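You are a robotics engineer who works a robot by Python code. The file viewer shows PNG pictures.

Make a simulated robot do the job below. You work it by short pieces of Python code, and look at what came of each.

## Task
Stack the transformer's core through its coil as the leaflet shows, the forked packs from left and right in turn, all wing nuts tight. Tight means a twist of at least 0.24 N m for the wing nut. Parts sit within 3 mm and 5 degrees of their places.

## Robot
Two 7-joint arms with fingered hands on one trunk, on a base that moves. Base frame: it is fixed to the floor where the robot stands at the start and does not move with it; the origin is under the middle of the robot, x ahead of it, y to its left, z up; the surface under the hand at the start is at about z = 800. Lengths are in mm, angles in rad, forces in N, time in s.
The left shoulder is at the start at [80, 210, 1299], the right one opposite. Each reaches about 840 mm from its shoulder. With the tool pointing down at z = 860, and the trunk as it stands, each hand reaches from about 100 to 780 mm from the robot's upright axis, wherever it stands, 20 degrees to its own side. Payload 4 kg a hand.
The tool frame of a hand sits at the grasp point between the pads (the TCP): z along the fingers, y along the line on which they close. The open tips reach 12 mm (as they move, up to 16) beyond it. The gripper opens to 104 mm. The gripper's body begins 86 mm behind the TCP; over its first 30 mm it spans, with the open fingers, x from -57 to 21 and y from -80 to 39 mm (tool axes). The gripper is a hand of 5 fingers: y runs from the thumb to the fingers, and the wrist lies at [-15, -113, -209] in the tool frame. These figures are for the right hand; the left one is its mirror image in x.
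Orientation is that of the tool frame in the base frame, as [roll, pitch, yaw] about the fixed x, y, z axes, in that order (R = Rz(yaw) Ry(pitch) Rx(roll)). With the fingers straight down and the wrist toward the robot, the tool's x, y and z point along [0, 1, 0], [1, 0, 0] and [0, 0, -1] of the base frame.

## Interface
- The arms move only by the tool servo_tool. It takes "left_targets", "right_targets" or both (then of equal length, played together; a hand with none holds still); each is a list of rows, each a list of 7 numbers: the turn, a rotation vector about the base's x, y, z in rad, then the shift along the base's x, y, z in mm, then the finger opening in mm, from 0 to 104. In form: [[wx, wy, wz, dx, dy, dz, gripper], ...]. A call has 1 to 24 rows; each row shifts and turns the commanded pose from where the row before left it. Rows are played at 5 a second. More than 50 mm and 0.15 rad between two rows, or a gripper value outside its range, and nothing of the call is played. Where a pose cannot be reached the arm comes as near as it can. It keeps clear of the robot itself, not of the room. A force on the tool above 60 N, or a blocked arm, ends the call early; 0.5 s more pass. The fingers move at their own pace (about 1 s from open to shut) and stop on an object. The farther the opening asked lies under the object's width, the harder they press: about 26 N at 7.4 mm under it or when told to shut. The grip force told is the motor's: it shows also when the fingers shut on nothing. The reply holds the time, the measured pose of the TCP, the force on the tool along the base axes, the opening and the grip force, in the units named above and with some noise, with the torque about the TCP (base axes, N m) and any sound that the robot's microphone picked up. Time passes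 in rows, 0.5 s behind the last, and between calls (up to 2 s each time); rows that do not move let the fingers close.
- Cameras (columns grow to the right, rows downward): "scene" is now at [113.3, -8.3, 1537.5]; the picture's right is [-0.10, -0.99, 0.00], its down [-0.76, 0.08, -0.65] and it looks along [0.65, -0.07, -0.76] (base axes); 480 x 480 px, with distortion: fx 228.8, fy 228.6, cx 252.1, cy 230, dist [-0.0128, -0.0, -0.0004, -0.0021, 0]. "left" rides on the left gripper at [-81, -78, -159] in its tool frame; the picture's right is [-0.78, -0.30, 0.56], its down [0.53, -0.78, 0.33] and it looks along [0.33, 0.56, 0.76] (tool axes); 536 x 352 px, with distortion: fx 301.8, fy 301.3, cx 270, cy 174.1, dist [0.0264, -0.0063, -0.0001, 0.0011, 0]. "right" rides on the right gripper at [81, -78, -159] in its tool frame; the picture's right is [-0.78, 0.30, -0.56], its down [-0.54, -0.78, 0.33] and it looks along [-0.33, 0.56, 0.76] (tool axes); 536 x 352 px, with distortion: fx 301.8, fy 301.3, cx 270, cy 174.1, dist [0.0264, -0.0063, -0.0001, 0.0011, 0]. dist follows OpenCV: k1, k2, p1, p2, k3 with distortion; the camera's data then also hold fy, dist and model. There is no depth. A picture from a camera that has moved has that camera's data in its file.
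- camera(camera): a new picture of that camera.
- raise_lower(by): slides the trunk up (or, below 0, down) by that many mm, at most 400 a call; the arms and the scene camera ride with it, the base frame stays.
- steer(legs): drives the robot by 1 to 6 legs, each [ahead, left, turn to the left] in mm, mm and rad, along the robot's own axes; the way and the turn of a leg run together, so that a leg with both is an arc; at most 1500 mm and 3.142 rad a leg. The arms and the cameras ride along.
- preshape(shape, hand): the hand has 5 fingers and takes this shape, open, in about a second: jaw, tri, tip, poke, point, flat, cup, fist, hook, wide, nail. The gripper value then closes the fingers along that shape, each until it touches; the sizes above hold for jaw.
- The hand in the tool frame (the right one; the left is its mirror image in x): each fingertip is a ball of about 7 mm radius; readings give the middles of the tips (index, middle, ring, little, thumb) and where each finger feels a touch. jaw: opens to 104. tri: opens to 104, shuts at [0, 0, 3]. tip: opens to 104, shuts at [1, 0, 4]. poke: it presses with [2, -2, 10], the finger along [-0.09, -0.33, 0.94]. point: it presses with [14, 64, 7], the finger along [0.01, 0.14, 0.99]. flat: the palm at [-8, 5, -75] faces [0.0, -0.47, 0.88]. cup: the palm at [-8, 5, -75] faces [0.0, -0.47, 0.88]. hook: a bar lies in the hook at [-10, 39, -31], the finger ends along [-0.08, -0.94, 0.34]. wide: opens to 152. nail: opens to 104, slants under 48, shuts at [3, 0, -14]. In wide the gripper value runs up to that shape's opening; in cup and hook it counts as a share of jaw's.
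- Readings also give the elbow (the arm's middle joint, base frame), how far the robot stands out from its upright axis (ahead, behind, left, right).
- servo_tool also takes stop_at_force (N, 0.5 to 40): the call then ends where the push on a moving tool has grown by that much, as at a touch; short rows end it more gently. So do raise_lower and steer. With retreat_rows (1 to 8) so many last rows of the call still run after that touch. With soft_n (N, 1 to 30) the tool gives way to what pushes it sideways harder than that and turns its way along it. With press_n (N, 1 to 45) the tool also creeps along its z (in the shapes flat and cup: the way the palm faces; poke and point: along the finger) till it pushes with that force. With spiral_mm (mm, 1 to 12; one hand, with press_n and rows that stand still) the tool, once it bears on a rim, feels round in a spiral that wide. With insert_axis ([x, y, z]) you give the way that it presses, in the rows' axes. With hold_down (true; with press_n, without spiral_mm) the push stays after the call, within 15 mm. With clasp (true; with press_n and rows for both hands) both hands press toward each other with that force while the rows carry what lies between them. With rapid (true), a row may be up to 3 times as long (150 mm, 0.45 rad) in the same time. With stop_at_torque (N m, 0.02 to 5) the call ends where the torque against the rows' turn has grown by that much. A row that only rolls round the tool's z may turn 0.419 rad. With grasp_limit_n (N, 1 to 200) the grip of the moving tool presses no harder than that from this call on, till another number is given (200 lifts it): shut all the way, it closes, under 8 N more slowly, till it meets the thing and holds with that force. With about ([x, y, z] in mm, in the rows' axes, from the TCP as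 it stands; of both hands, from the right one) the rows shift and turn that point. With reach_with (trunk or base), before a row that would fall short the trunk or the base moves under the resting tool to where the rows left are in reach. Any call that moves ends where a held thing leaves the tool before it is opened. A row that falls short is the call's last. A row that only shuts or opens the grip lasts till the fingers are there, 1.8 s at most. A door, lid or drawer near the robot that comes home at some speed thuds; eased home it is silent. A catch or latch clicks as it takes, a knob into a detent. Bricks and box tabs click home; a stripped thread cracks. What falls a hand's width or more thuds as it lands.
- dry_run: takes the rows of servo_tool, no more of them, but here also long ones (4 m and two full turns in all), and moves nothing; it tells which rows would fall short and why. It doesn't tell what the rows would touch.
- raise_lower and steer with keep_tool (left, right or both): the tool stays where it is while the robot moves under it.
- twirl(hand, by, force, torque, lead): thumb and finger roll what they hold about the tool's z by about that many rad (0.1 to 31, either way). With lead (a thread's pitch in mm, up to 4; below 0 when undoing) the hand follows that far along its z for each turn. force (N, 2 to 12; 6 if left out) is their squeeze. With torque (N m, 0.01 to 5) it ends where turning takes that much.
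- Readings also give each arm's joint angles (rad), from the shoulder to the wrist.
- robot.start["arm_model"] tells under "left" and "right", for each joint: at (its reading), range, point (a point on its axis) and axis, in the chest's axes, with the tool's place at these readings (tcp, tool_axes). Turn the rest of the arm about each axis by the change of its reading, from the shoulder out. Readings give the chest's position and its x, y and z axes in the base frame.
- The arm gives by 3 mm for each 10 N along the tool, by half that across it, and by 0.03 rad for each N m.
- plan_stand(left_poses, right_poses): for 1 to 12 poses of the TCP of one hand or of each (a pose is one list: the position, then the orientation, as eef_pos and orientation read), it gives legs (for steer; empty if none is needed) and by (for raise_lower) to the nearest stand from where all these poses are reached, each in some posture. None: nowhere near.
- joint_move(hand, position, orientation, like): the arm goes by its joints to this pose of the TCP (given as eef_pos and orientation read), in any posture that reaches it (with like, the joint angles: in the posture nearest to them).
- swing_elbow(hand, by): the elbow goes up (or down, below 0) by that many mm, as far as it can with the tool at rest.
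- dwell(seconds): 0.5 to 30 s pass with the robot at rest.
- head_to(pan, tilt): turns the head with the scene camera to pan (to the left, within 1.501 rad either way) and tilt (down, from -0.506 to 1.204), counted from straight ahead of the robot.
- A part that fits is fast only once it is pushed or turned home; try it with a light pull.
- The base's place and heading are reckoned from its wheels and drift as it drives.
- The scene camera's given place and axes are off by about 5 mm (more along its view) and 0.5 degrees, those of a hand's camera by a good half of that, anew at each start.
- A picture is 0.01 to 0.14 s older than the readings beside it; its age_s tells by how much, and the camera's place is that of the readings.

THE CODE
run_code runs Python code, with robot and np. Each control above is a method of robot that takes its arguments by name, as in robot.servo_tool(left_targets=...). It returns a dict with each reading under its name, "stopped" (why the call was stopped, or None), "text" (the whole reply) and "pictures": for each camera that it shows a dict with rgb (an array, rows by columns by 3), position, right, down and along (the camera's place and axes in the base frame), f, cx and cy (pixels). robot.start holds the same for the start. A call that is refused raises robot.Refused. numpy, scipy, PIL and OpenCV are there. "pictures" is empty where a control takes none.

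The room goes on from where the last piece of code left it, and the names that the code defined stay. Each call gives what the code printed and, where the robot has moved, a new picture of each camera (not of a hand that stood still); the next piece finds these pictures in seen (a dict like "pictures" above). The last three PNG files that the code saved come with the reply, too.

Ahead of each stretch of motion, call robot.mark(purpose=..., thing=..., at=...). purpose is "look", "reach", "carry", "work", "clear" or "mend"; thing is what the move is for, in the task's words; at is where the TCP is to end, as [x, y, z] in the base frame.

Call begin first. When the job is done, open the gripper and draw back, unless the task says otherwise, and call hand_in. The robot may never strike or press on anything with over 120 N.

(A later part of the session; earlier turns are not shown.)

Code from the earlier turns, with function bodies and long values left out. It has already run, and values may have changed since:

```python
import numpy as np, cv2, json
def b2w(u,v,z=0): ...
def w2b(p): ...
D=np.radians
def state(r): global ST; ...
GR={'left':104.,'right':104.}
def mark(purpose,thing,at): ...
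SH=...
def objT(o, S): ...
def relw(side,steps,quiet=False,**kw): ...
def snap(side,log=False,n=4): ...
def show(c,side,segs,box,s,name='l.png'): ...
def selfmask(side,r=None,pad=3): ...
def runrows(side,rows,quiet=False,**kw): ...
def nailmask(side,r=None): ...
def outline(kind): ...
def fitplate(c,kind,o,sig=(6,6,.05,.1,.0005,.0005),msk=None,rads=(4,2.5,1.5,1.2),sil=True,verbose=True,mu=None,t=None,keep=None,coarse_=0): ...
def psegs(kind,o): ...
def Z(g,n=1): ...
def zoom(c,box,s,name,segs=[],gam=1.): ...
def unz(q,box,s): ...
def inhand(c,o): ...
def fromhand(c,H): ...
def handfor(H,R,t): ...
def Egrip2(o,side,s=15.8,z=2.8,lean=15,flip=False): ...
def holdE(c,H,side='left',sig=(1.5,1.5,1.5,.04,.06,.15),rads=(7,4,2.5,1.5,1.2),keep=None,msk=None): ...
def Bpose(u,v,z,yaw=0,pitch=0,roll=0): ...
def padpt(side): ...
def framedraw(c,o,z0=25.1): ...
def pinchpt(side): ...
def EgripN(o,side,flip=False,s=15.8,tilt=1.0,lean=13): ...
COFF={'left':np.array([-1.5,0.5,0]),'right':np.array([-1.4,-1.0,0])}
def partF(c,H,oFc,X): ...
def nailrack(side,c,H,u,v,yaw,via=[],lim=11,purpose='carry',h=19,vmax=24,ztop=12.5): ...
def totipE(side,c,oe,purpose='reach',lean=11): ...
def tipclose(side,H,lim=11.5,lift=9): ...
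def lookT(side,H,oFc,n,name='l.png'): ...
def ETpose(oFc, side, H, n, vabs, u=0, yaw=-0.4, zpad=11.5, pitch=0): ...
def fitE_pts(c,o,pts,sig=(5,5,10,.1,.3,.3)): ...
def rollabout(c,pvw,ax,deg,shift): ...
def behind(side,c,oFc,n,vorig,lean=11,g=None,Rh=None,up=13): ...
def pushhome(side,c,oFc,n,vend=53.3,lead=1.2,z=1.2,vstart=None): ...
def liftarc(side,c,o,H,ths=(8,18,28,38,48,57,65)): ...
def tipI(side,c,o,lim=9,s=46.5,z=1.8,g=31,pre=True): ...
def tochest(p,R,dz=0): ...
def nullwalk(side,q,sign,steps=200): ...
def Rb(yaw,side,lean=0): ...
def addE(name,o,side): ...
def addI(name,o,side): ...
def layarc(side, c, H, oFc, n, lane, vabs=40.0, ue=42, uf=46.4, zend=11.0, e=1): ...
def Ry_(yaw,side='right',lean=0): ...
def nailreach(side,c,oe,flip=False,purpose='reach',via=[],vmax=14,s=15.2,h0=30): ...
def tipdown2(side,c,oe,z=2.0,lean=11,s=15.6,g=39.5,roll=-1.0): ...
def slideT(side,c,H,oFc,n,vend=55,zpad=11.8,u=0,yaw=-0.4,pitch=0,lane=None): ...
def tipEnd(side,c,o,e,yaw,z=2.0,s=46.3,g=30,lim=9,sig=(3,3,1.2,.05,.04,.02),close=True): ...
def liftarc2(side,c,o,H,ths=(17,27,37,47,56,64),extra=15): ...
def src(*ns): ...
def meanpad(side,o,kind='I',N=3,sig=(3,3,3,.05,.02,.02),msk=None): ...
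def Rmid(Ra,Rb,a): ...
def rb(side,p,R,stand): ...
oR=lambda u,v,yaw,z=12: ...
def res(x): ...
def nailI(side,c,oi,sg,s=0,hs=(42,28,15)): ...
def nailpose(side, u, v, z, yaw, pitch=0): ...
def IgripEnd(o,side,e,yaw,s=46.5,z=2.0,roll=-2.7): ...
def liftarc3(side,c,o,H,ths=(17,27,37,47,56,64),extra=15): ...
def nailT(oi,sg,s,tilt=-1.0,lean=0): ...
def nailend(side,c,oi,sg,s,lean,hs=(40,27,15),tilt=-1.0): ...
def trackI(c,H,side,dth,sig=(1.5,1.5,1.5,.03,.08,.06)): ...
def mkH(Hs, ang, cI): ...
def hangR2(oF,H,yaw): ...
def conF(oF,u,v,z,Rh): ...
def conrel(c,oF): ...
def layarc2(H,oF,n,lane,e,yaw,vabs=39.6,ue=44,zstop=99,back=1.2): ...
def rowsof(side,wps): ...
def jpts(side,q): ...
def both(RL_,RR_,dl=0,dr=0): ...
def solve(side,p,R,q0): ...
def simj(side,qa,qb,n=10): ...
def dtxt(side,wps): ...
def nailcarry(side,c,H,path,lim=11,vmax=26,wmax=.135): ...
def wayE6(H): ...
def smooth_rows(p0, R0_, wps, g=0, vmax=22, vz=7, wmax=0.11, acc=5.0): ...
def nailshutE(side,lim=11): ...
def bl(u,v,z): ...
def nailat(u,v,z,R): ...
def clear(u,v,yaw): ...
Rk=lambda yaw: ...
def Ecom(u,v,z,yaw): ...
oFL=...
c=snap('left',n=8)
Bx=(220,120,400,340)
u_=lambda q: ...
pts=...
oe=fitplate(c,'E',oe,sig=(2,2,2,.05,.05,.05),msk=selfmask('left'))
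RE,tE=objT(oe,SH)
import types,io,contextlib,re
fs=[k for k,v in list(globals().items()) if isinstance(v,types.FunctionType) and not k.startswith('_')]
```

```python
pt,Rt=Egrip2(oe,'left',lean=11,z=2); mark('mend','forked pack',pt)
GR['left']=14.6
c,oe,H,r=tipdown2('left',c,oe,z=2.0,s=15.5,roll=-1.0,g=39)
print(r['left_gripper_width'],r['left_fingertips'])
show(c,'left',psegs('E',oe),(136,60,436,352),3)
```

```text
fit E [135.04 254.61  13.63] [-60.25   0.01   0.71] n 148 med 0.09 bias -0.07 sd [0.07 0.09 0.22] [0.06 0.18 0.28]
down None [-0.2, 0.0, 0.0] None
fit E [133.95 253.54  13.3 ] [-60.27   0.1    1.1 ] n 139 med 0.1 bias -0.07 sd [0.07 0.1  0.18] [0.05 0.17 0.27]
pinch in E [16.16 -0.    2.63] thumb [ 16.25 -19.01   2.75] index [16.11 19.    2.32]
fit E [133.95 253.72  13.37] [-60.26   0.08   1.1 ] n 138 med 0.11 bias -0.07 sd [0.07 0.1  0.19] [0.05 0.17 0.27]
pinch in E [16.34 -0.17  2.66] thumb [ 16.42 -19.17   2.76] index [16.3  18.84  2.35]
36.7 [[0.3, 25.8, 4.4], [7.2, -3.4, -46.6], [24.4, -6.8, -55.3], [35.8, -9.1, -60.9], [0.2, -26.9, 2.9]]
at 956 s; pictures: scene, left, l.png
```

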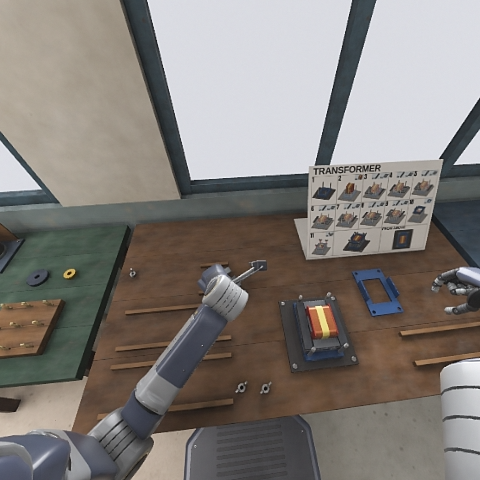

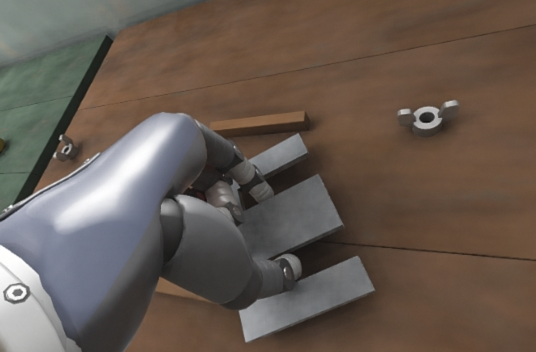

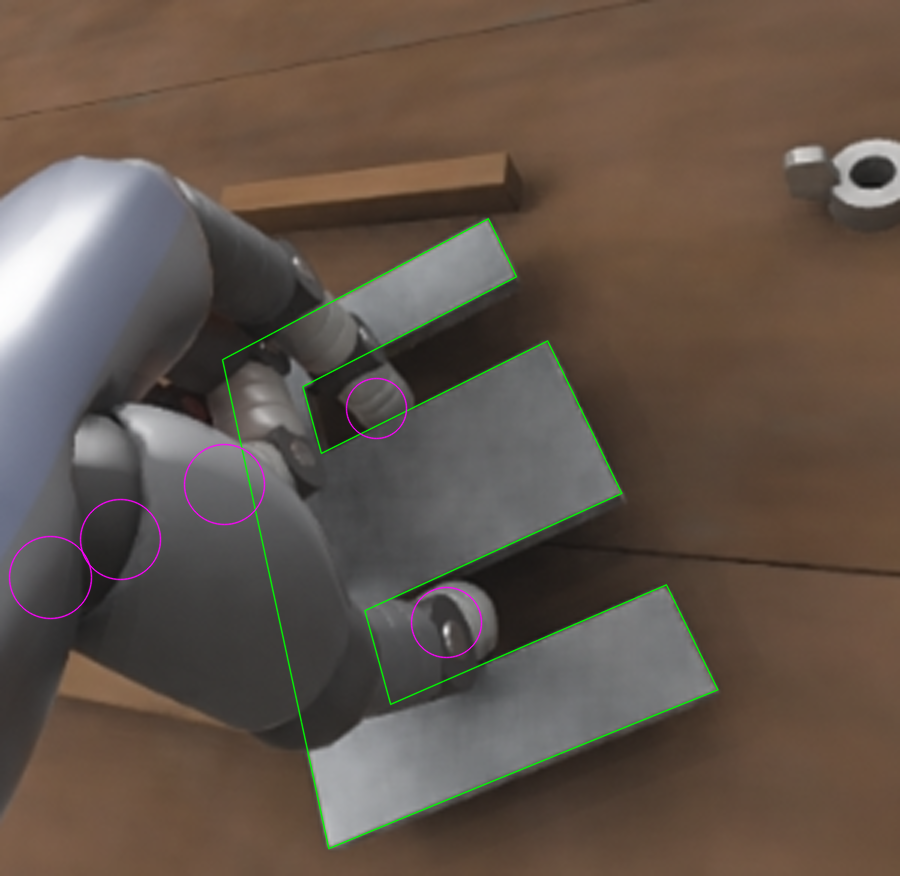

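```python
RE,tE=objT(oe,SH); d=-RE[:,0]*0.75+[0,0,-1.1]
r=runrows('left',[[0,0,0,*map(float,d),39.]],quiet=True); print(r.get('left_touch'))
c,oe,H=meanpad('left',oe,kind='E',N=2,sig=(2,2,1.5,.05,.05,.05)); pz=H[0].T@(padpt('left')-H[1])
if 0.7<pz[2]<2.3 and 14.7<pz[0]<16.1:
    for lim in (11.5,15):
        r=runrows('left',Z(0,1),grasp_limit_n=lim,quiet=True); print('shut',r['left_gripper_width'],r['left_gripper_force'],r.get('left_touch'),r['left_ft_force'],r['left_fingertips'][0],r['left_fingertips'][4])
        c,oe,H=meanpad('left',oe,kind='E',N=2,sig=(2,2,1.5,.05,.05,.05))
        zoom(c,(200,140,340,320),5,'z%d.png'%lim)
```

```text
None
fit E [133.56 254.47  13.2 ] [-60.17   0.12   0.99] n 138 med 0.11 bias -0.06 sd [0.07 0.09 0.2 ] [0.05 0.17 0.27]
pad in part [[14.81  0.56  1.96]
 [14.81  0.56  1.96]]
shut 31.1 11.6 [[-0.6, 19.4, 3.7], None, None, None, [-0.1, -18.7, 3.2]] [-0.8, -1.7, -0.3] [0.1, 23.6, 4.0] [-0.3, -24.3, 3.2]
fit E [133.93 255.12  13.18] [-59.99  -0.24   1.17] n 135 med 0.09 bias -0.07 sd [0.07 0.09 0.19] [0.05 0.16 0.27]
pad in part [[15.18  0.2   1.4 ]
 [15.19  0.2   1.41]]
shut 29.9 15.1 [[1.1, 19.2, 4.2], None, None, None, [0.0, -18.2, 2.9]] [0.1, 0.6, -0.3] [1.6, 23.3, 4.1] [-0.3, -24.3, 3.2]
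fit E [133.46 255.43  13.17] [-59.33   0.02   1.03] n 137 med 0.09 bias -0.07 sd [0.07 0.09 0.19] [0.05 0.16 0.26]
pad in part [[15.47  0.42  1.51]
 [15.47  0.43  1.5 ]]
at 959 s; pictures: scene, left, z11.png, z15.png
```

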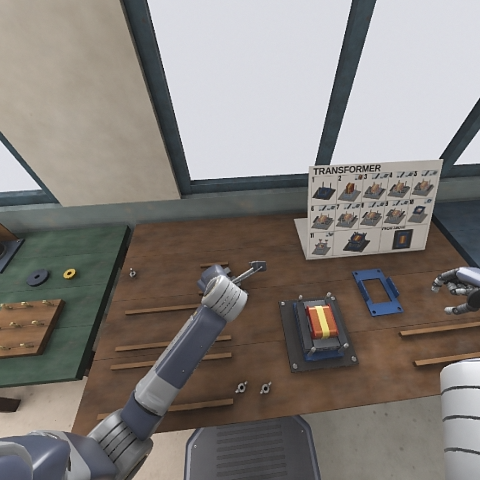

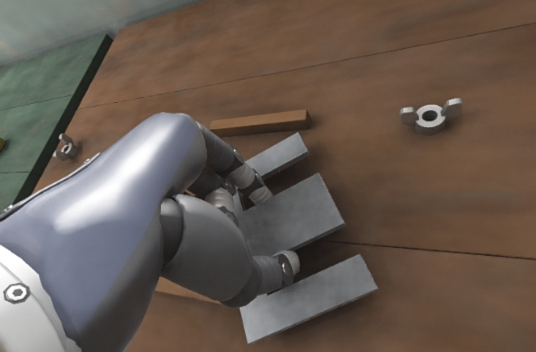

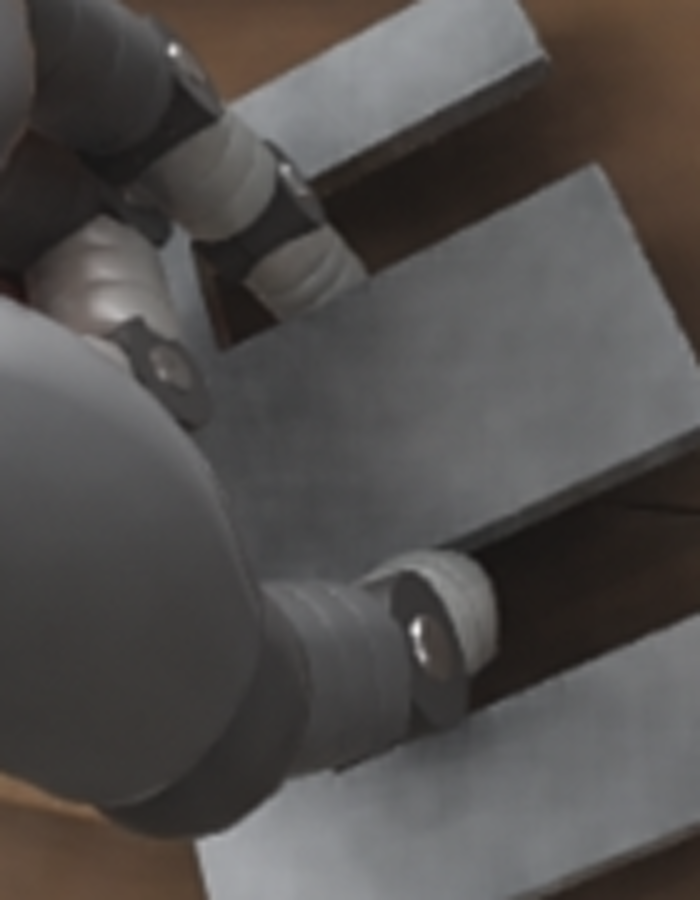

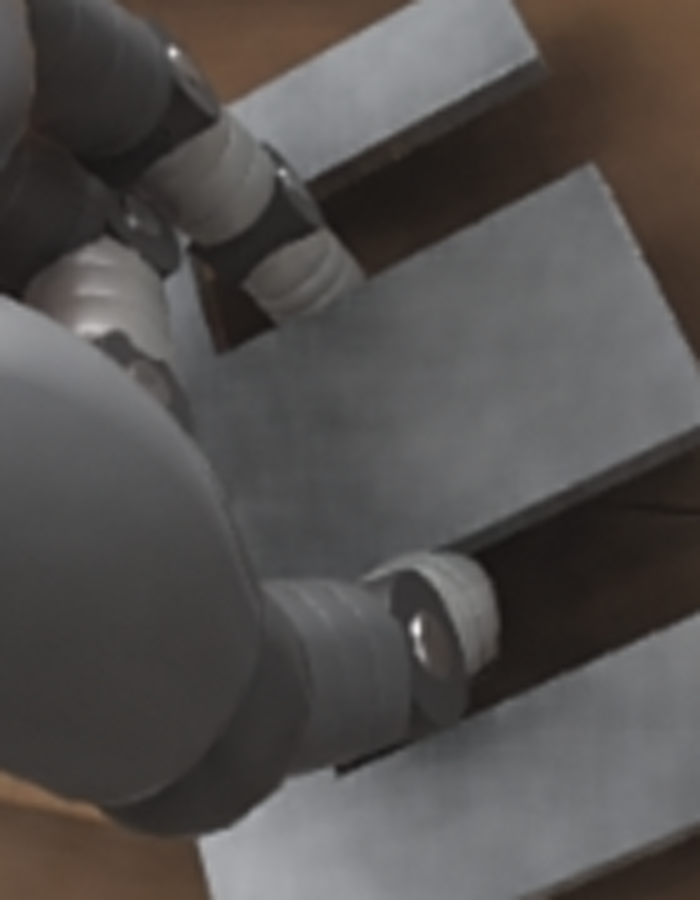

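```python
mark('carry','forked pack',c['hp']+[0,0,9])
r=relw('left',[(0,0,3),(0,0,6)])
c=snap('left'); o,H=holdE(c,H,'left'); print('yaw in hand',np.degrees(np.arctan2(H[0][1,0],-H[0][0,0])),'roll',H[0][:,1],r['left_fingertips'][0],r['left_fingertips'][4])
zoom(c,(200,140,340,320),5,'z.png')
```

```text
left p [881.9  73.8 826. ] bench [141.23 242.63 826.  ] yaw 30.1 zaxis [ 0.08 -0.16 -0.98] F [0.5, 0.3, -2.3] M [-0.01, 0.04, -0.02] w 29.9 gf 15.3
t 959.6 stopped: None ['left_touch: [[1.7, 19.0, 4.3], -, -, -, [0.3, -19.7, 2.7]]', "left joints allow a turn about the tool's z of: [4.538, -0.873]", 'stops so far: 1']
fit E [132.2  254.69  21.53] [-59.3   -0.07   1.33] n 137 med 0.09 bias -0.07 sd [0.07 0.09 0.19] [0.05 0.16 0.27]
pinch in E [15.53  0.46  2.09] lean 11.8
yaw in hand 0.37053167372242357 roll [0.01 1.   0.02] [1.6, 23.3, 4.1] [-0.3, -24.3, 3.2]
at 960 s; pictures: scene, left, z.png
```

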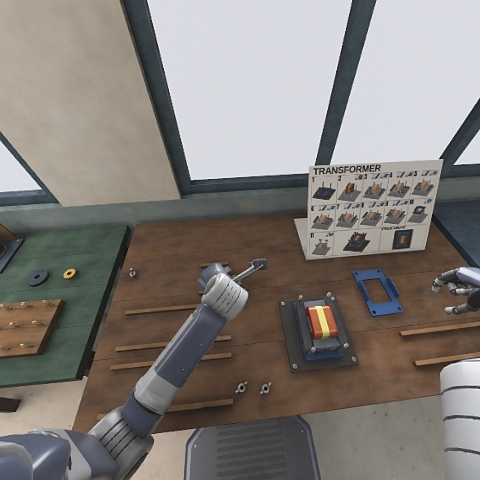

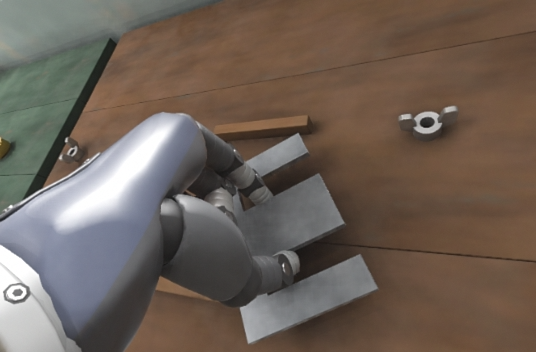

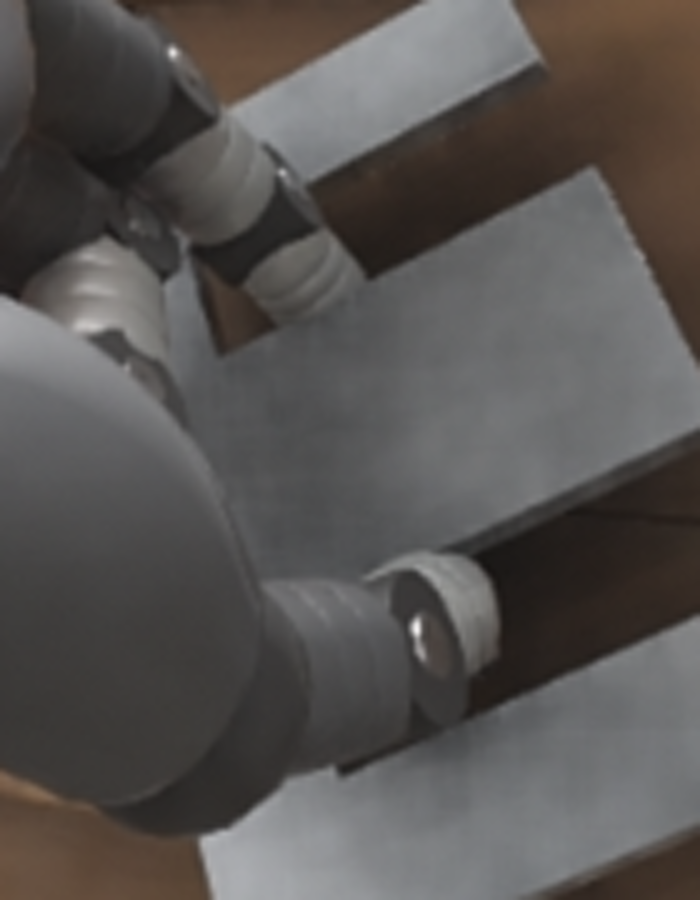

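```python
w1=[(c['hp']+[0,0,6],c['hR'],0),(*handfor(H,*Bpose(25,190,48,-87,1)),0)]
w2=[(*ETpose(oFL,'left',H,7,150,zpad=7.5,pitch=1.0),0),(*ETpose(oFL,'left',H,7,118,zpad=6.5,pitch=1.0),0)]
print(dtxt('left',w1+w2))
rows=smooth_rows(c['hp'],c['hR'],w1,0,vmax=14,vz=5,wmax=.06,acc=3.5); print(len(rows))
mark('carry','forked pack',w2[-1][0])
r=runrows('left',rows); print(r['left_elbow'],r['left_joint angles'],r['left_fingertips'][0],r['left_fingertips'][4])
c=snap('left'); o,H=holdE(c,H,'left')
show(c,'left',psegs('E',o)+framedraw(c,oFL),(136,0,536,352),3)
```

```text
every row is in reach
14
left p [759.5  25.4 853.5] bench [ 27.43 176.48 853.5 ] yaw 2.27 zaxis [ 0.   -0.19 -0.98] F [0.3, -0.5, -2.2] M [0.07, 0.03, 0.01] w 29.9 gf 15.3
t 962.8 stopped: None ['left_touch: [[1.1, 18.3, 4.1], -, -, -, [1.5, -18.8, 2.7]]', "left joints allow a turn about the tool's z of: [4.887, -0.698]", 'stops so far: 1']
[517.0, 323.5, 914.8] [-0.237, -0.079, -0.703, 2.032, -0.487, -1.422, 0.951] [1.6, 23.3, 4.1] [0.9, -24.6, 2.5]
fit E [ 26.47 190.71  44.71] [-88.62  -0.17   4.26] n 142 med 0.07 bias -0.01 sd [0.09 0.06 0.21] [0.05 0.17 0.3 ]
pinch in E [16.08  0.28  7.03] lean 15.1
at 963 s; pictures: scene, left, l.png
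```

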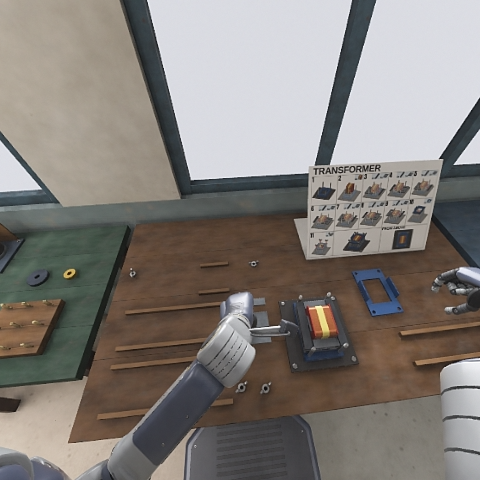

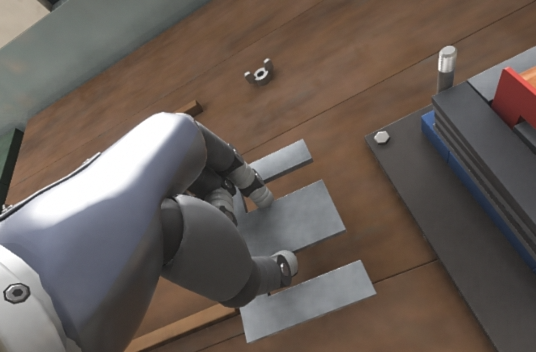

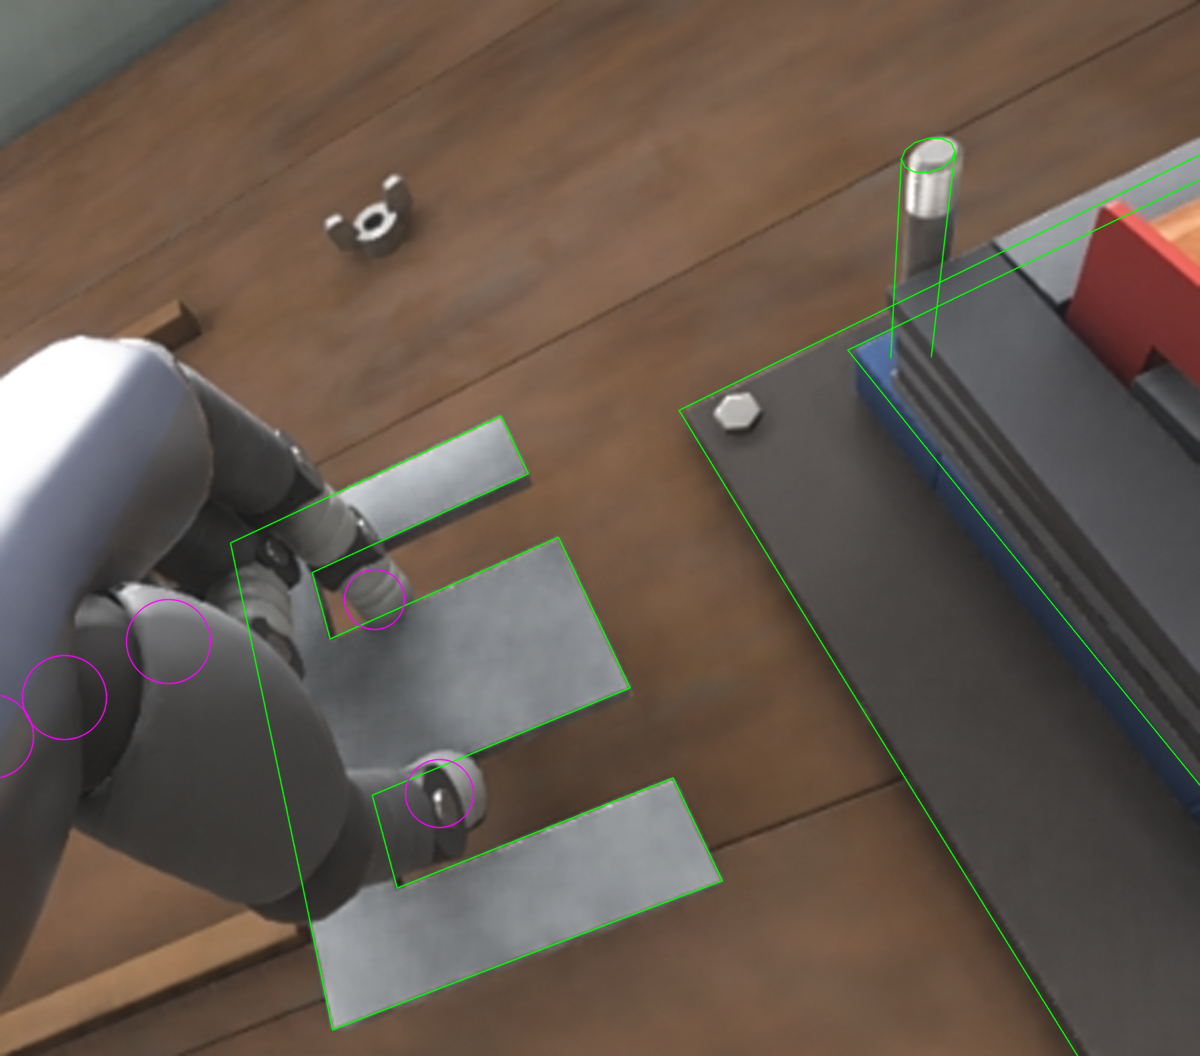

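```python
for k in range(2):
    c=snap('left',n=3); o,H=holdE(c,H,'left'); print(H[0][:,1],(H[0].T@(padpt('left')+[0,-19,-.4]-H[1])).round(2),(H[0].T@(padpt('left')+[0,19,.6]-H[1])).round(2))
zoom(c,(200,140,340,320),5,'z.png')
```

```text
fit E [ 26.5  190.72  44.61] [-88.63  -0.14   4.2 ] n 142 med 0.07 bias -0.01 sd [0.09 0.06 0.2 ] [0.05 0.16 0.3 ]
pinch in E [16.09  0.26  7.12] lean 15.1
[-0.01  1.    0.02] [ 16.34 -18.75   7.16] [15.89 19.26  6.88]
fit E [ 26.5  190.72  44.6 ] [-88.63  -0.15   4.2 ] n 142 med 0.07 bias -0.0 sd [0.09 0.06 0.2 ] [0.05 0.16 0.3 ]
pinch in E [16.09  0.26  7.12] lean 15.1
[-0.01  1.    0.02] [ 16.34 -18.75   7.17] [15.89 19.26  6.89]
at 963 s; pictures: z.png
```

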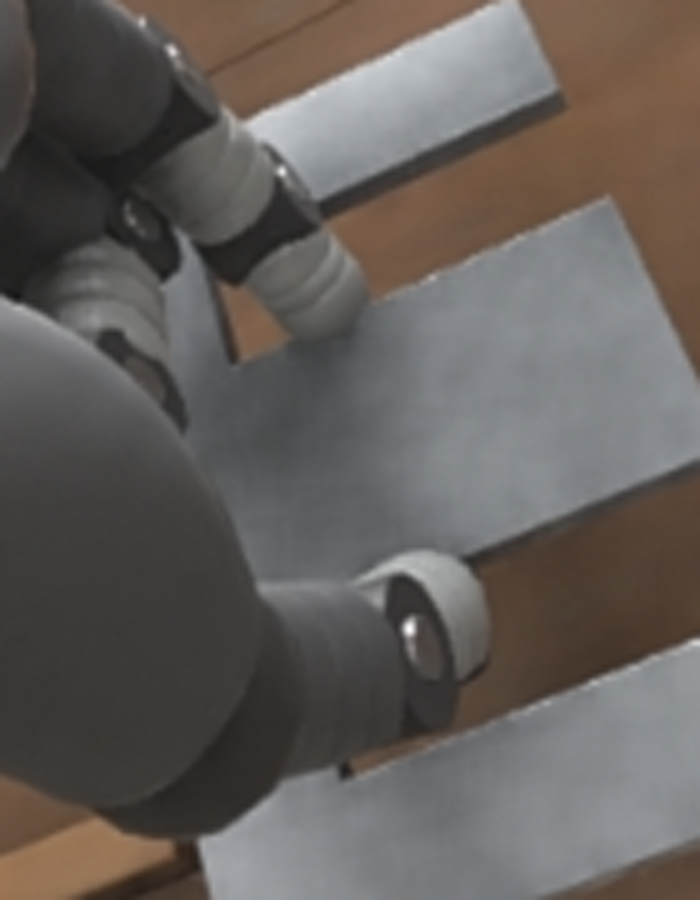

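```python
o0=w2b(objT(o,SH)[1]); sh=lambda u,v,z: c['hp']+b2w(u,v,800+z)-objT(o,SH)[1]
wps=[(sh(37,207,21.5),c['hR'],0),(sh(48.2,235,20),c['hR'],0),(sh(48.2,262,19),c['hR'],0),(sh(48.2,262,14),c['hR'],0)]
rows=smooth_rows(c['hp'],c['hR'],wps,0,vmax=16,vz=10,wmax=.06,acc=7.); print(len(rows),np.round(np.array(rows)[:,3:6],1).tolist())
mark('mend','forked pack',wps[-1][0])
r=runrows('left',rows); print(r['left_elbow'])
c=snap('left')
try: o,H=holdE(c,H,'left',sig=(3,3,3,.04,.06,.15))
except Exception as e: print(e)
show(c,'left',psegs('E',o),(136,0,536,352),3)
```

```text
8 [[2.5, 2.9, -4.6], [5.1, 5.7, -9.1], [5.6, 7.3, -7.2], [6.8, 10.8, -3.0], [6.3, 12.9, -0.7], [3.7, 13.9, -0.6], [1.6, 10.5, -2.9], [0.5, 3.3, -2.6]]
left p [761.   25.6 852.9] bench [ 28.89 176.9  852.9 ] yaw 2.45 zaxis [-0.   -0.19 -0.98] F [-0.1, -0.6, -0.3] M [0.03, 0.02, -0.01] w 8.6 gf 0.0
t 963.6 stopped: stopped in row 2 (left hand): the held thing left the tool; the commanded pose is now the measured one ["left joints allow a turn about the tool's z of: [4.712, -0.698]", 'stops so far: 1', 'stopped in row 2 (left hand): the held thing left the tool; the commanded pose is now the measured one']
[517.0, 323.5, 914.8]
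fit E [ 23.94 192.91  45.26] [-82.15   2.28   9.08] n 39 med 0.35 bias -0.06 sd [0.19 0.18 0.5 ] [0.17 0.43 0.73]
pinch in E [17.62  2.15  8.37] lean 20.0
at 964 s; pictures: scene, left, l.png
```

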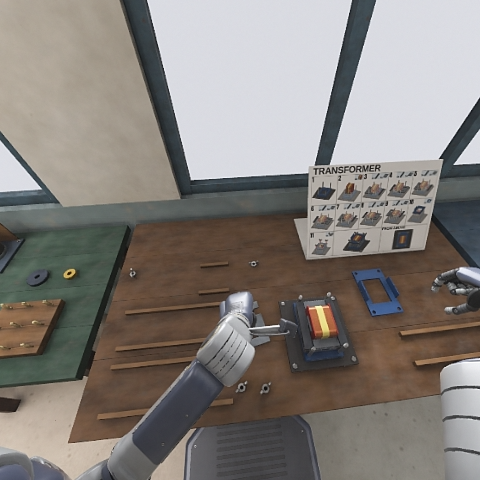

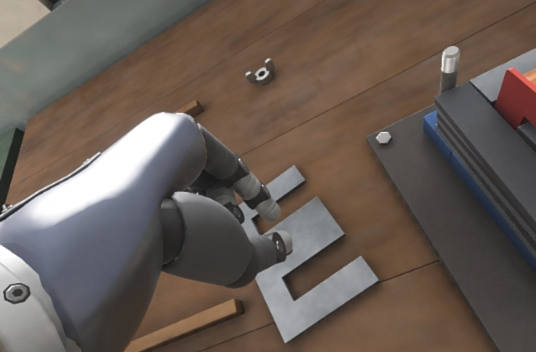

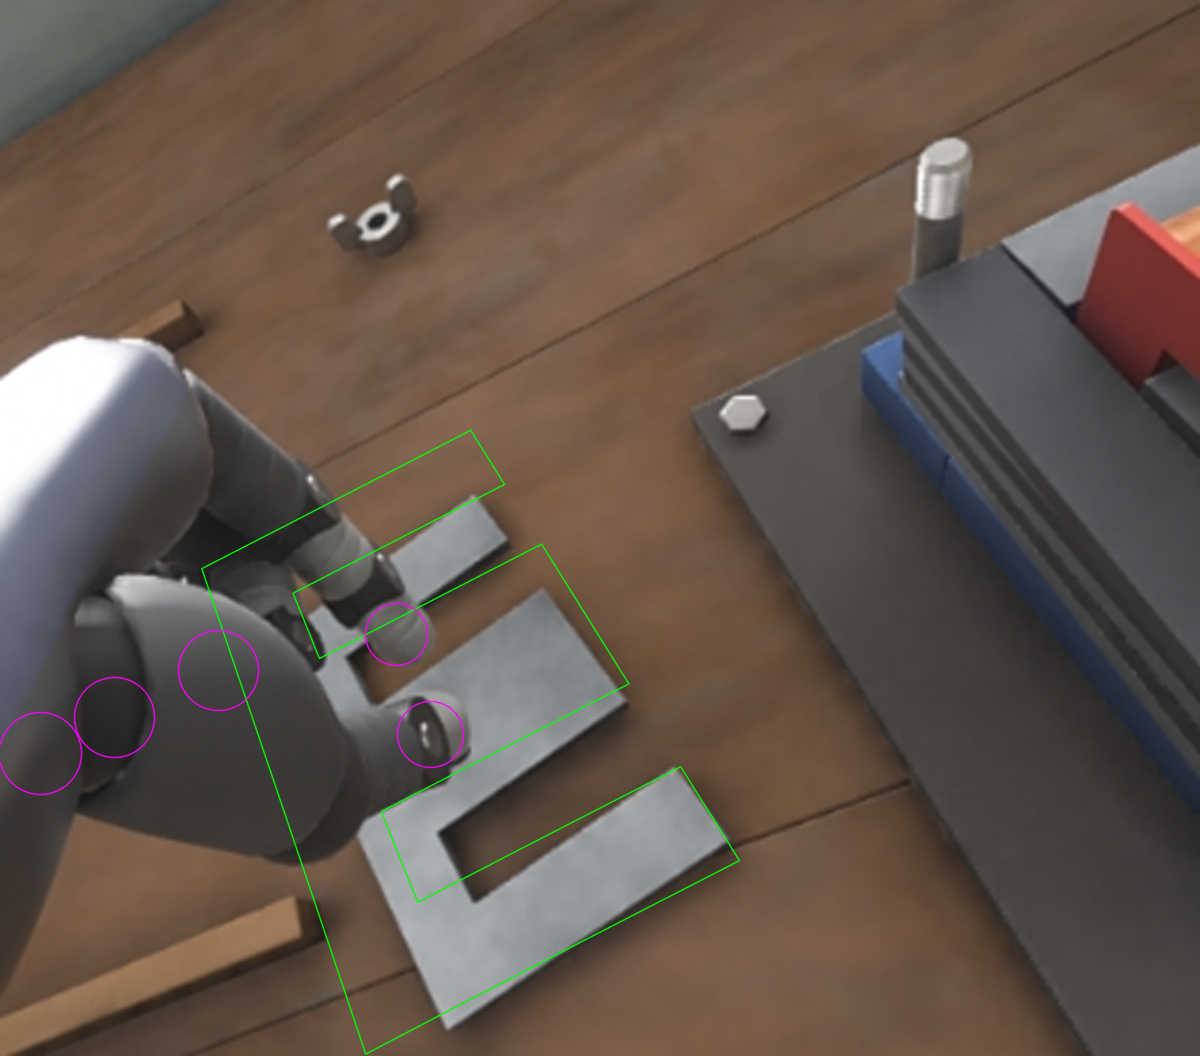

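```python
Bx=(136,0,536,352); u_=lambda q: unz(q,Bx,3)
pts=[((57.15,57.15,6),u_((474,495))),((57.15,38.1,6),u_((510,540))),((57.15,19.05,6),u_((543,590))),((57.15,-19.05,6),u_((627,700))),((57.15,-38.1,6),u_((676,768))),((57.15,-57.15,6),u_((730,842))),((0,-38.1,6),u_((474,903))),((0,-19.05,6),u_((438,833))),((-19.05,-57.15,6),u_((448,1029)))]
oe=fitE_pts(c,[24,193,0,D(-80),0,0],pts,sig=(30,30,20,.3,.3,.3))
oe=fitplate(c,'E',oe,sig=(2,2,2,.05,.05,.05),msk=selfmask('left'))
pg,Rg=EgripN(oe,'left',s=14.8); mark('mend','forked pack',pg)
r=state(robot.preshape(shape='nail',hand='left')); GR['left']=104
c=snap('left')
c,oe,H,r=nailreach('left',c,oe,s=14.8,purpose='mend')
show(c,'left',psegs('E',oe),(136,0,536,352),3)
```

```text
res [ 0.4  0.  -0.6 -0.   0.4 -0.3  0.1  0.7 -0.2 -0.1 -0.1 -0.3  0.3  0.2 -0.1 -0.3 -0.1  0.2]
fit E [ 28.47 197.97  -0.19] [-77.49   0.21   0.  ] n 172 med 0.04 bias 0.02 sd [0.09 0.08 0.22] [0.06 0.17 0.3 ]
fit E [ 27.71 199.53  -2.17] [-77.49   0.07   0.09] n 139 med 0.07 bias 0.01 sd [0.08 0.07 0.23] [0.06 0.18 0.28]
fit E [ 28.14 199.01  -1.56] [-77.39   0.09   0.26] n 130 med 0.08 bias 0.01 sd [0.08 0.07 0.22] [0.06 0.17 0.31]
down: pinch in E [15.7   0.68  3.46] [-0.4, 0.4, 5.2] [-3.0, 26.4, -14.2] [-0.9, -25.6, -14.5]
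  touch in E [16.1  38.03  6.09]
  touch in E [ 15.5  -37.87   6.46]
at 969 s; pictures: scene, left, l.png
```

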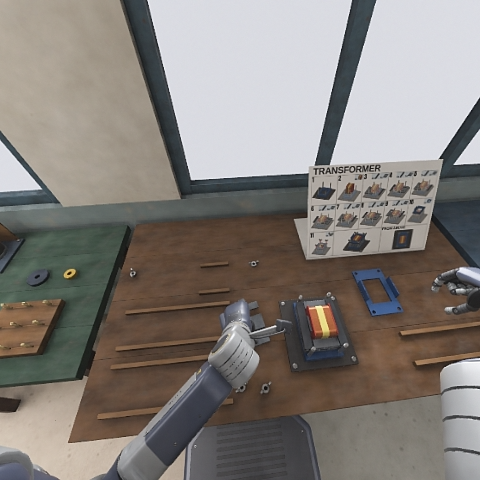

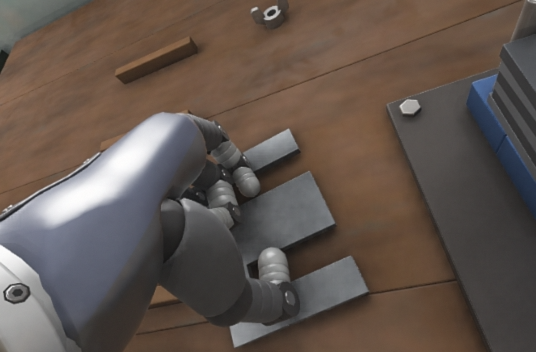

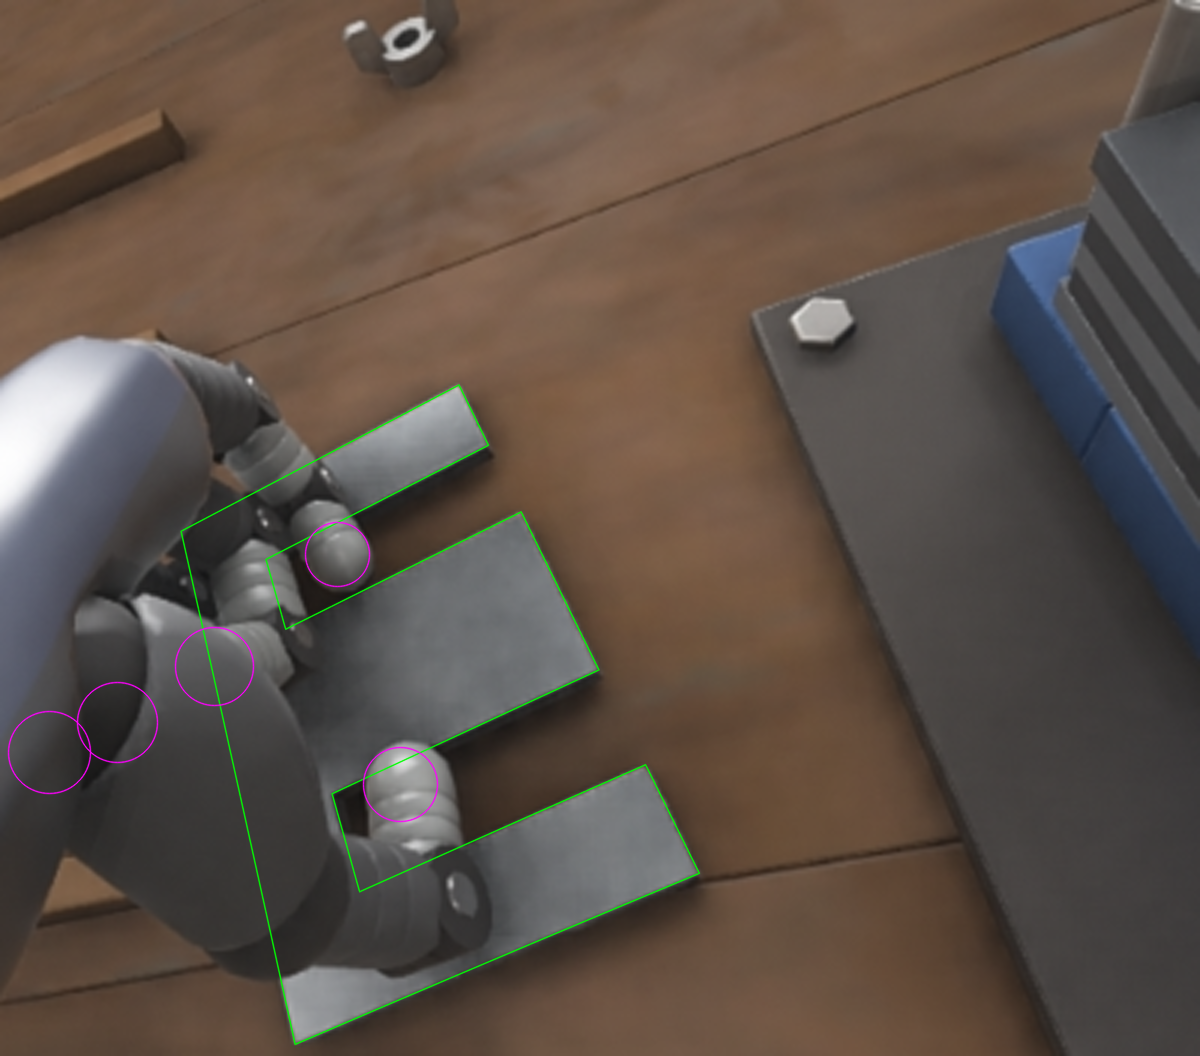

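```python
RE,tE=objT(oe,SH); d=-RE[:,0]*1.15-RE[:,1]*0.3
r=runrows('left',[[0,0,0,*map(float,d+[0,0,1.5]),37.],[0,0,0,0,0,-1.3,37.]],quiet=True)
r,ok=nailshutE('left')
c=snap('left',n=2); oe=fitplate(c,'E',oe,sig=(2,2,1,.05,.02,.02),msk=nailmask('left')); H=inhand(c,oe); pz=H[0].T@(pinchpt('left')-H[1]); print(pz)
ph,Rh=handfor(H,*Bpose(48.2,262,13.0,-89.4))
wps=[(c['hp']+[0,0,26],c['hR'],0),(ph+[0,0,10],Rh,0),(ph,Rh,0)]
rows=smooth_rows(c['hp'],c['hR'],wps,0,vmax=18,vz=7,wmax=.08,acc=4.)
print(len(rows),np.round(np.array(rows)[:,3:6],1).tolist())
if ok and 14.2<pz[0]<15.5:
    mark('carry','forked pack',ph)
    r=runrows('left',rows)
    if not r['stopped']:
        c=snap('left',n=2); o=fitplate(c,'E',fromhand(c,H),sig=(2,2,2,.05,.05,.05),msk=nailmask('left')); H_=inhand(c,o); print('pinch at the end',H_[0].T@(pinchpt('left')-H_[1]))
        r=runrows('left',Z(37,1),quiet=True); print(r['left_ft_force'],r.get('left_touch'))
c=snap('left'); oe=fitplate(c,'E',fromhand(c,H),sig=(3,3,2,.08,.05,.05),msk=nailmask('left'),coarse_=3)
show(c,'left',psegs('E',oe),(136,0,536,352),3)
```

```text
shut 33.5 9.5 [-0.4, 0.6, 3.7] [[1.5, 19.0, -9.1], None, None, None, [1.1, -24.0, -8.9]] None
 shut 32.9 11.2 [0.2, 0.3, 3.1] [[0.8, 19.0, -8.0], None, None, None, [1.1, -20.6, -7.8]] None
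fit E [ 30.18 198.12  -1.78] [-77.49   0.11   0.05] n 129 med 0.06 bias -0.01 sd [0.08 0.07 0.21] [0.05 0.16 0.28]
[14.77  0.24  3.59]
10 [[0.0, 0.0, 3.4], [0.0, 0.0, 6.8], [0.0, 0.0, 6.8], [0.6, 1.5, 6.2], [3.8, 9.6, 2.6], [6.4, 16.3, -0.3], [6.4, 16.3, -0.3], [4.9, 12.5, -1.8], [1.7, 4.3, -5.1], [0.0, 0.0, -3.4]]
left p [789.8  90.5 813.1] bench [ 47.67 245.38 813.1 ] yaw 0.37 zaxis [-0.04 -0.23 -0.97] F [-0.3, -1.3, 4.3] M [-0.01, 0.03, -0.04] w 31.5 gf 10.4
t 973.7 stopped: None ['left_touch: [[2.0, 18.8, -7.1], -, -, -, [1.1, -19.6, -7.6]]', "left joints allow a turn about the tool's z of: [4.363, -1.047]", 'stops so far: 1']
fit E [ 45.84 261.31  12.92] [-88.53   0.06   0.08] n 130 med 0.06 bias -0.01 sd [0.08 0.06 0.21] [0.05 0.17 0.29]
pinch at the end [13.97  0.49  6.28]
[-0.7, 0.3, -0.2] None
fit E [ 47.74 261.28  13.15] [-88.54   0.14   0.  ] n 132 med 0.07 bias -0.0 sd [0.09 0.07 0.23] [0.06 0.17 0.31]
at 975 s; pictures: scene, left, l.png
```

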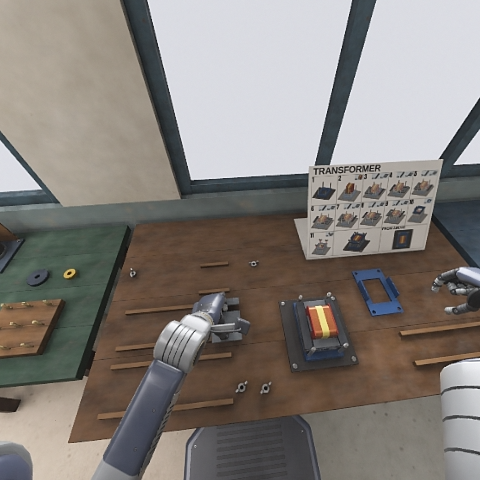

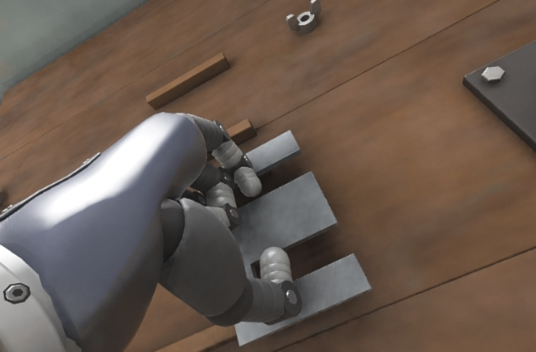

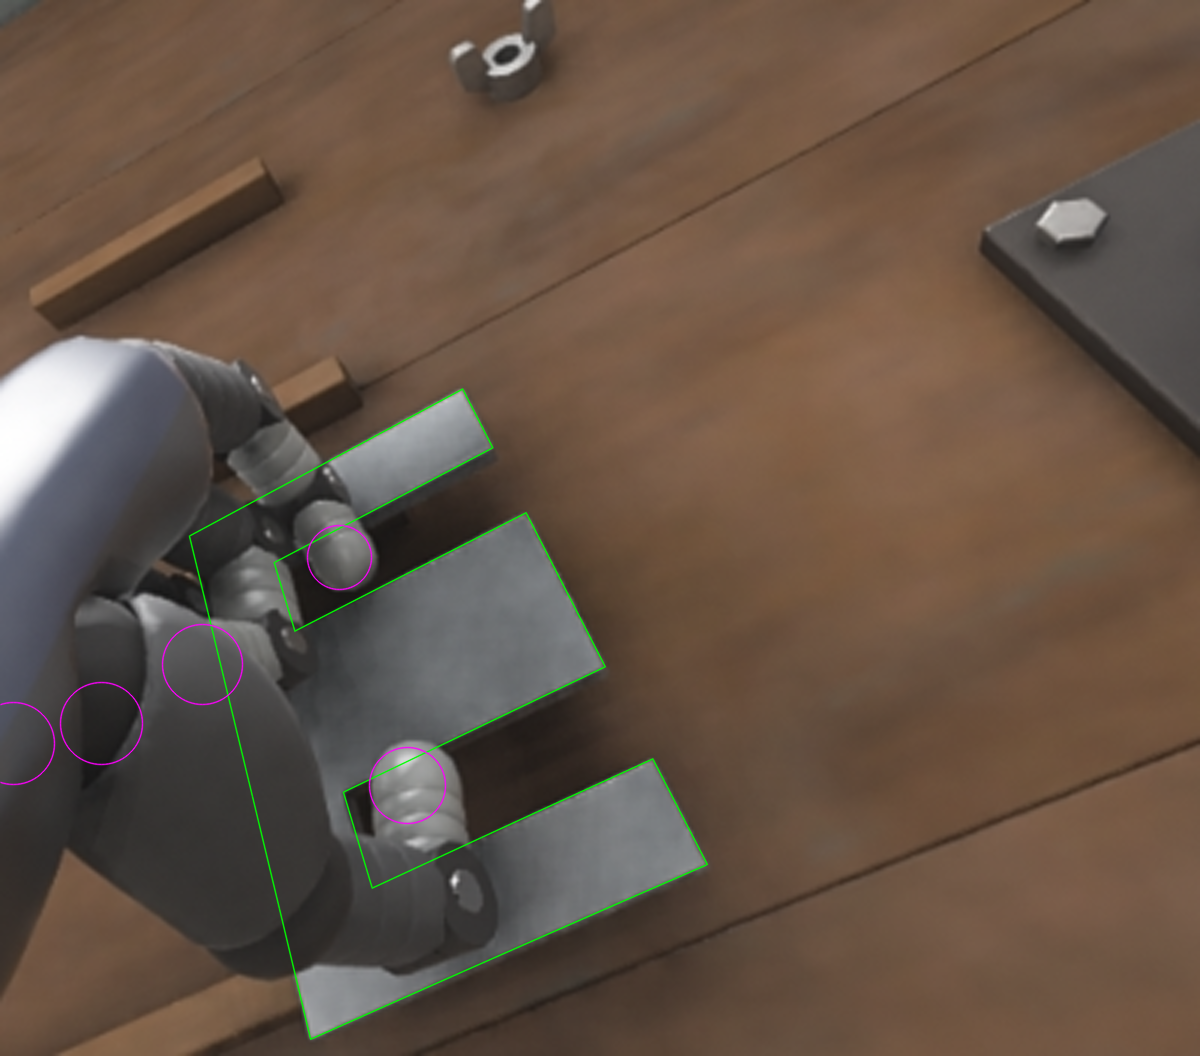

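```python
c,oe=totipE('left',c,oe,purpose='mend')
c,oe,H,r=tipdown2('left',c,oe,z=1.6,s=15.3,roll=-1.3,g=39)
show(c,'left',psegs('E',oe),(136,60,436,352),3)
```

```text
fit E [ 46.92 262.15  12.55] [-88.59  -0.22   0.  ] n 171 med 0.08 bias 0.03 sd [0.11 0.07 0.27] [0.06 0.19 0.23]
fit E [ 46.89 260.55  13.03] [-88.52   0.03   0.31] n 151 med 0.09 bias -0.01 sd [0.09 0.07 0.23] [0.06 0.17 0.27]
down None [0.5, -0.2, 0.9] [None, None, None, None, [0.1, -38.0, -2.2]]
fit E [ 46.84 262.03  12.7 ] [-88.33   0.23   0.75] n 141 med 0.09 bias -0.02 sd [0.09 0.07 0.2 ] [0.06 0.16 0.27]
pinch in E [15.17  0.19  1.91] thumb [ 15.03 -18.82   1.89] index [15.35 19.19  1.72]
at 981 s; pictures: scene, left, l.png
```

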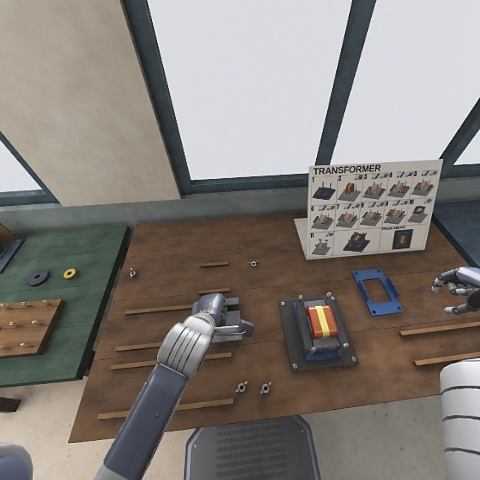

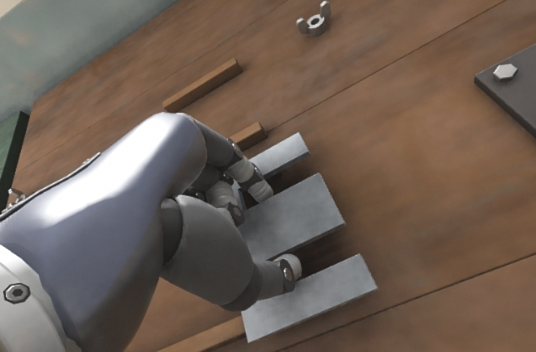

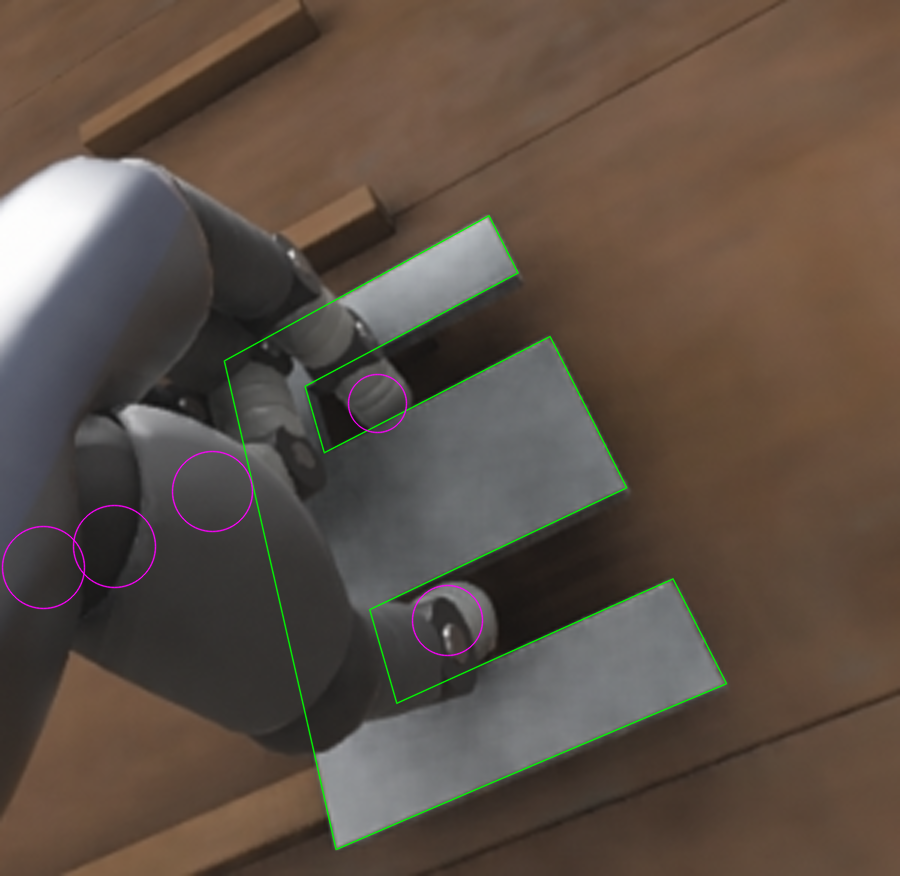

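```python
def hh(tag):
    global c,o,H
    c=snap('left',n=3); o=fitplate(c,'E',fromhand(c,H),sig=(1.5,1.5,1.5,.04,.06,.1),msk=selfmask('left'),verbose=False); H=inhand(c,o); f=lambda d: H[0].T@(padpt('left')+d-H[1])
    print(tag,'t',ST['clock'],'pinch',f(np.zeros(3)).round(2),'th',f(np.array([0,-19,-.4]))[2].round(2),'ix',f(np.array([0,19,.6]))[2].round(2),'lean',np.degrees(np.arcsin(H[0][2,0])).round(1),'yaw',np.degrees(np.arctan2(H[0][1,0],-H[0][0,0])).round(1),'Ez',o[2].round(1),'w',ST['left_gripper_width'],'F',ST['left_gripper_force'],ST['left_ft_force'],ST.get('left_touch'))
hh('open')
r=runrows('left',Z(0,1),grasp_limit_n=22,quiet=True); hh('shut')
if 27<r['left_gripper_width']<36:
    mark('carry','forked pack',c['hp']+[0,0,4])
    r=relw('left',[(0,0,4.5)],quiet=True); hh('lifted')
    if not r['stopped']: r=state(robot.dwell(seconds=1.0)); hh('1 s later')
zoom(c,(200,140,340,320),5,'z.png')
```

```text
open t 980.9 pinch [15.17  0.18  1.93] th 1.92 ix 1.74 lean 11.2 yaw 0.2 Ez 12.7 w 41.0 F 0.1 [0.5, -0.2, 0.9] [None, None, None, None, [0.1, -38.0, -2.2]]
shut t 982.0 pinch [13.63 -1.01  1.72] th 1.73 ix 1.51 lean 10.9 yaw -3.1 Ez 12.4 w 34.4 F 21.7 [-0.2, -0.5, 0.4] [[-3.0, 19.4, 3.5], None, None, None, [-0.9, -17.7, 2.5]]
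lifted t 982.7 pinch [14.39 -0.85  2.06] th 2.16 ix 1.77 lean 11.2 yaw -2.1 Ez 17.2 w 32.4 F 22.1 [0.6, 0.3, -2.0] [[-0.3, 19.7, 2.5], None, None, None, [-0.1, -17.3, 2.9]]
1 s later t 983.7 pinch [14.47 -0.88  2.07] th 2.19 ix 1.75 lean 11.4 yaw -2.0 Ez 17.7 w 32.4 F 22.1 [-0.2, 0.9, -3.3] [[-0.4, 21.1, 2.2], None, None, None, [0.1, -18.7, 3.3]]
at 984 s; pictures: scene, left, z.png
```

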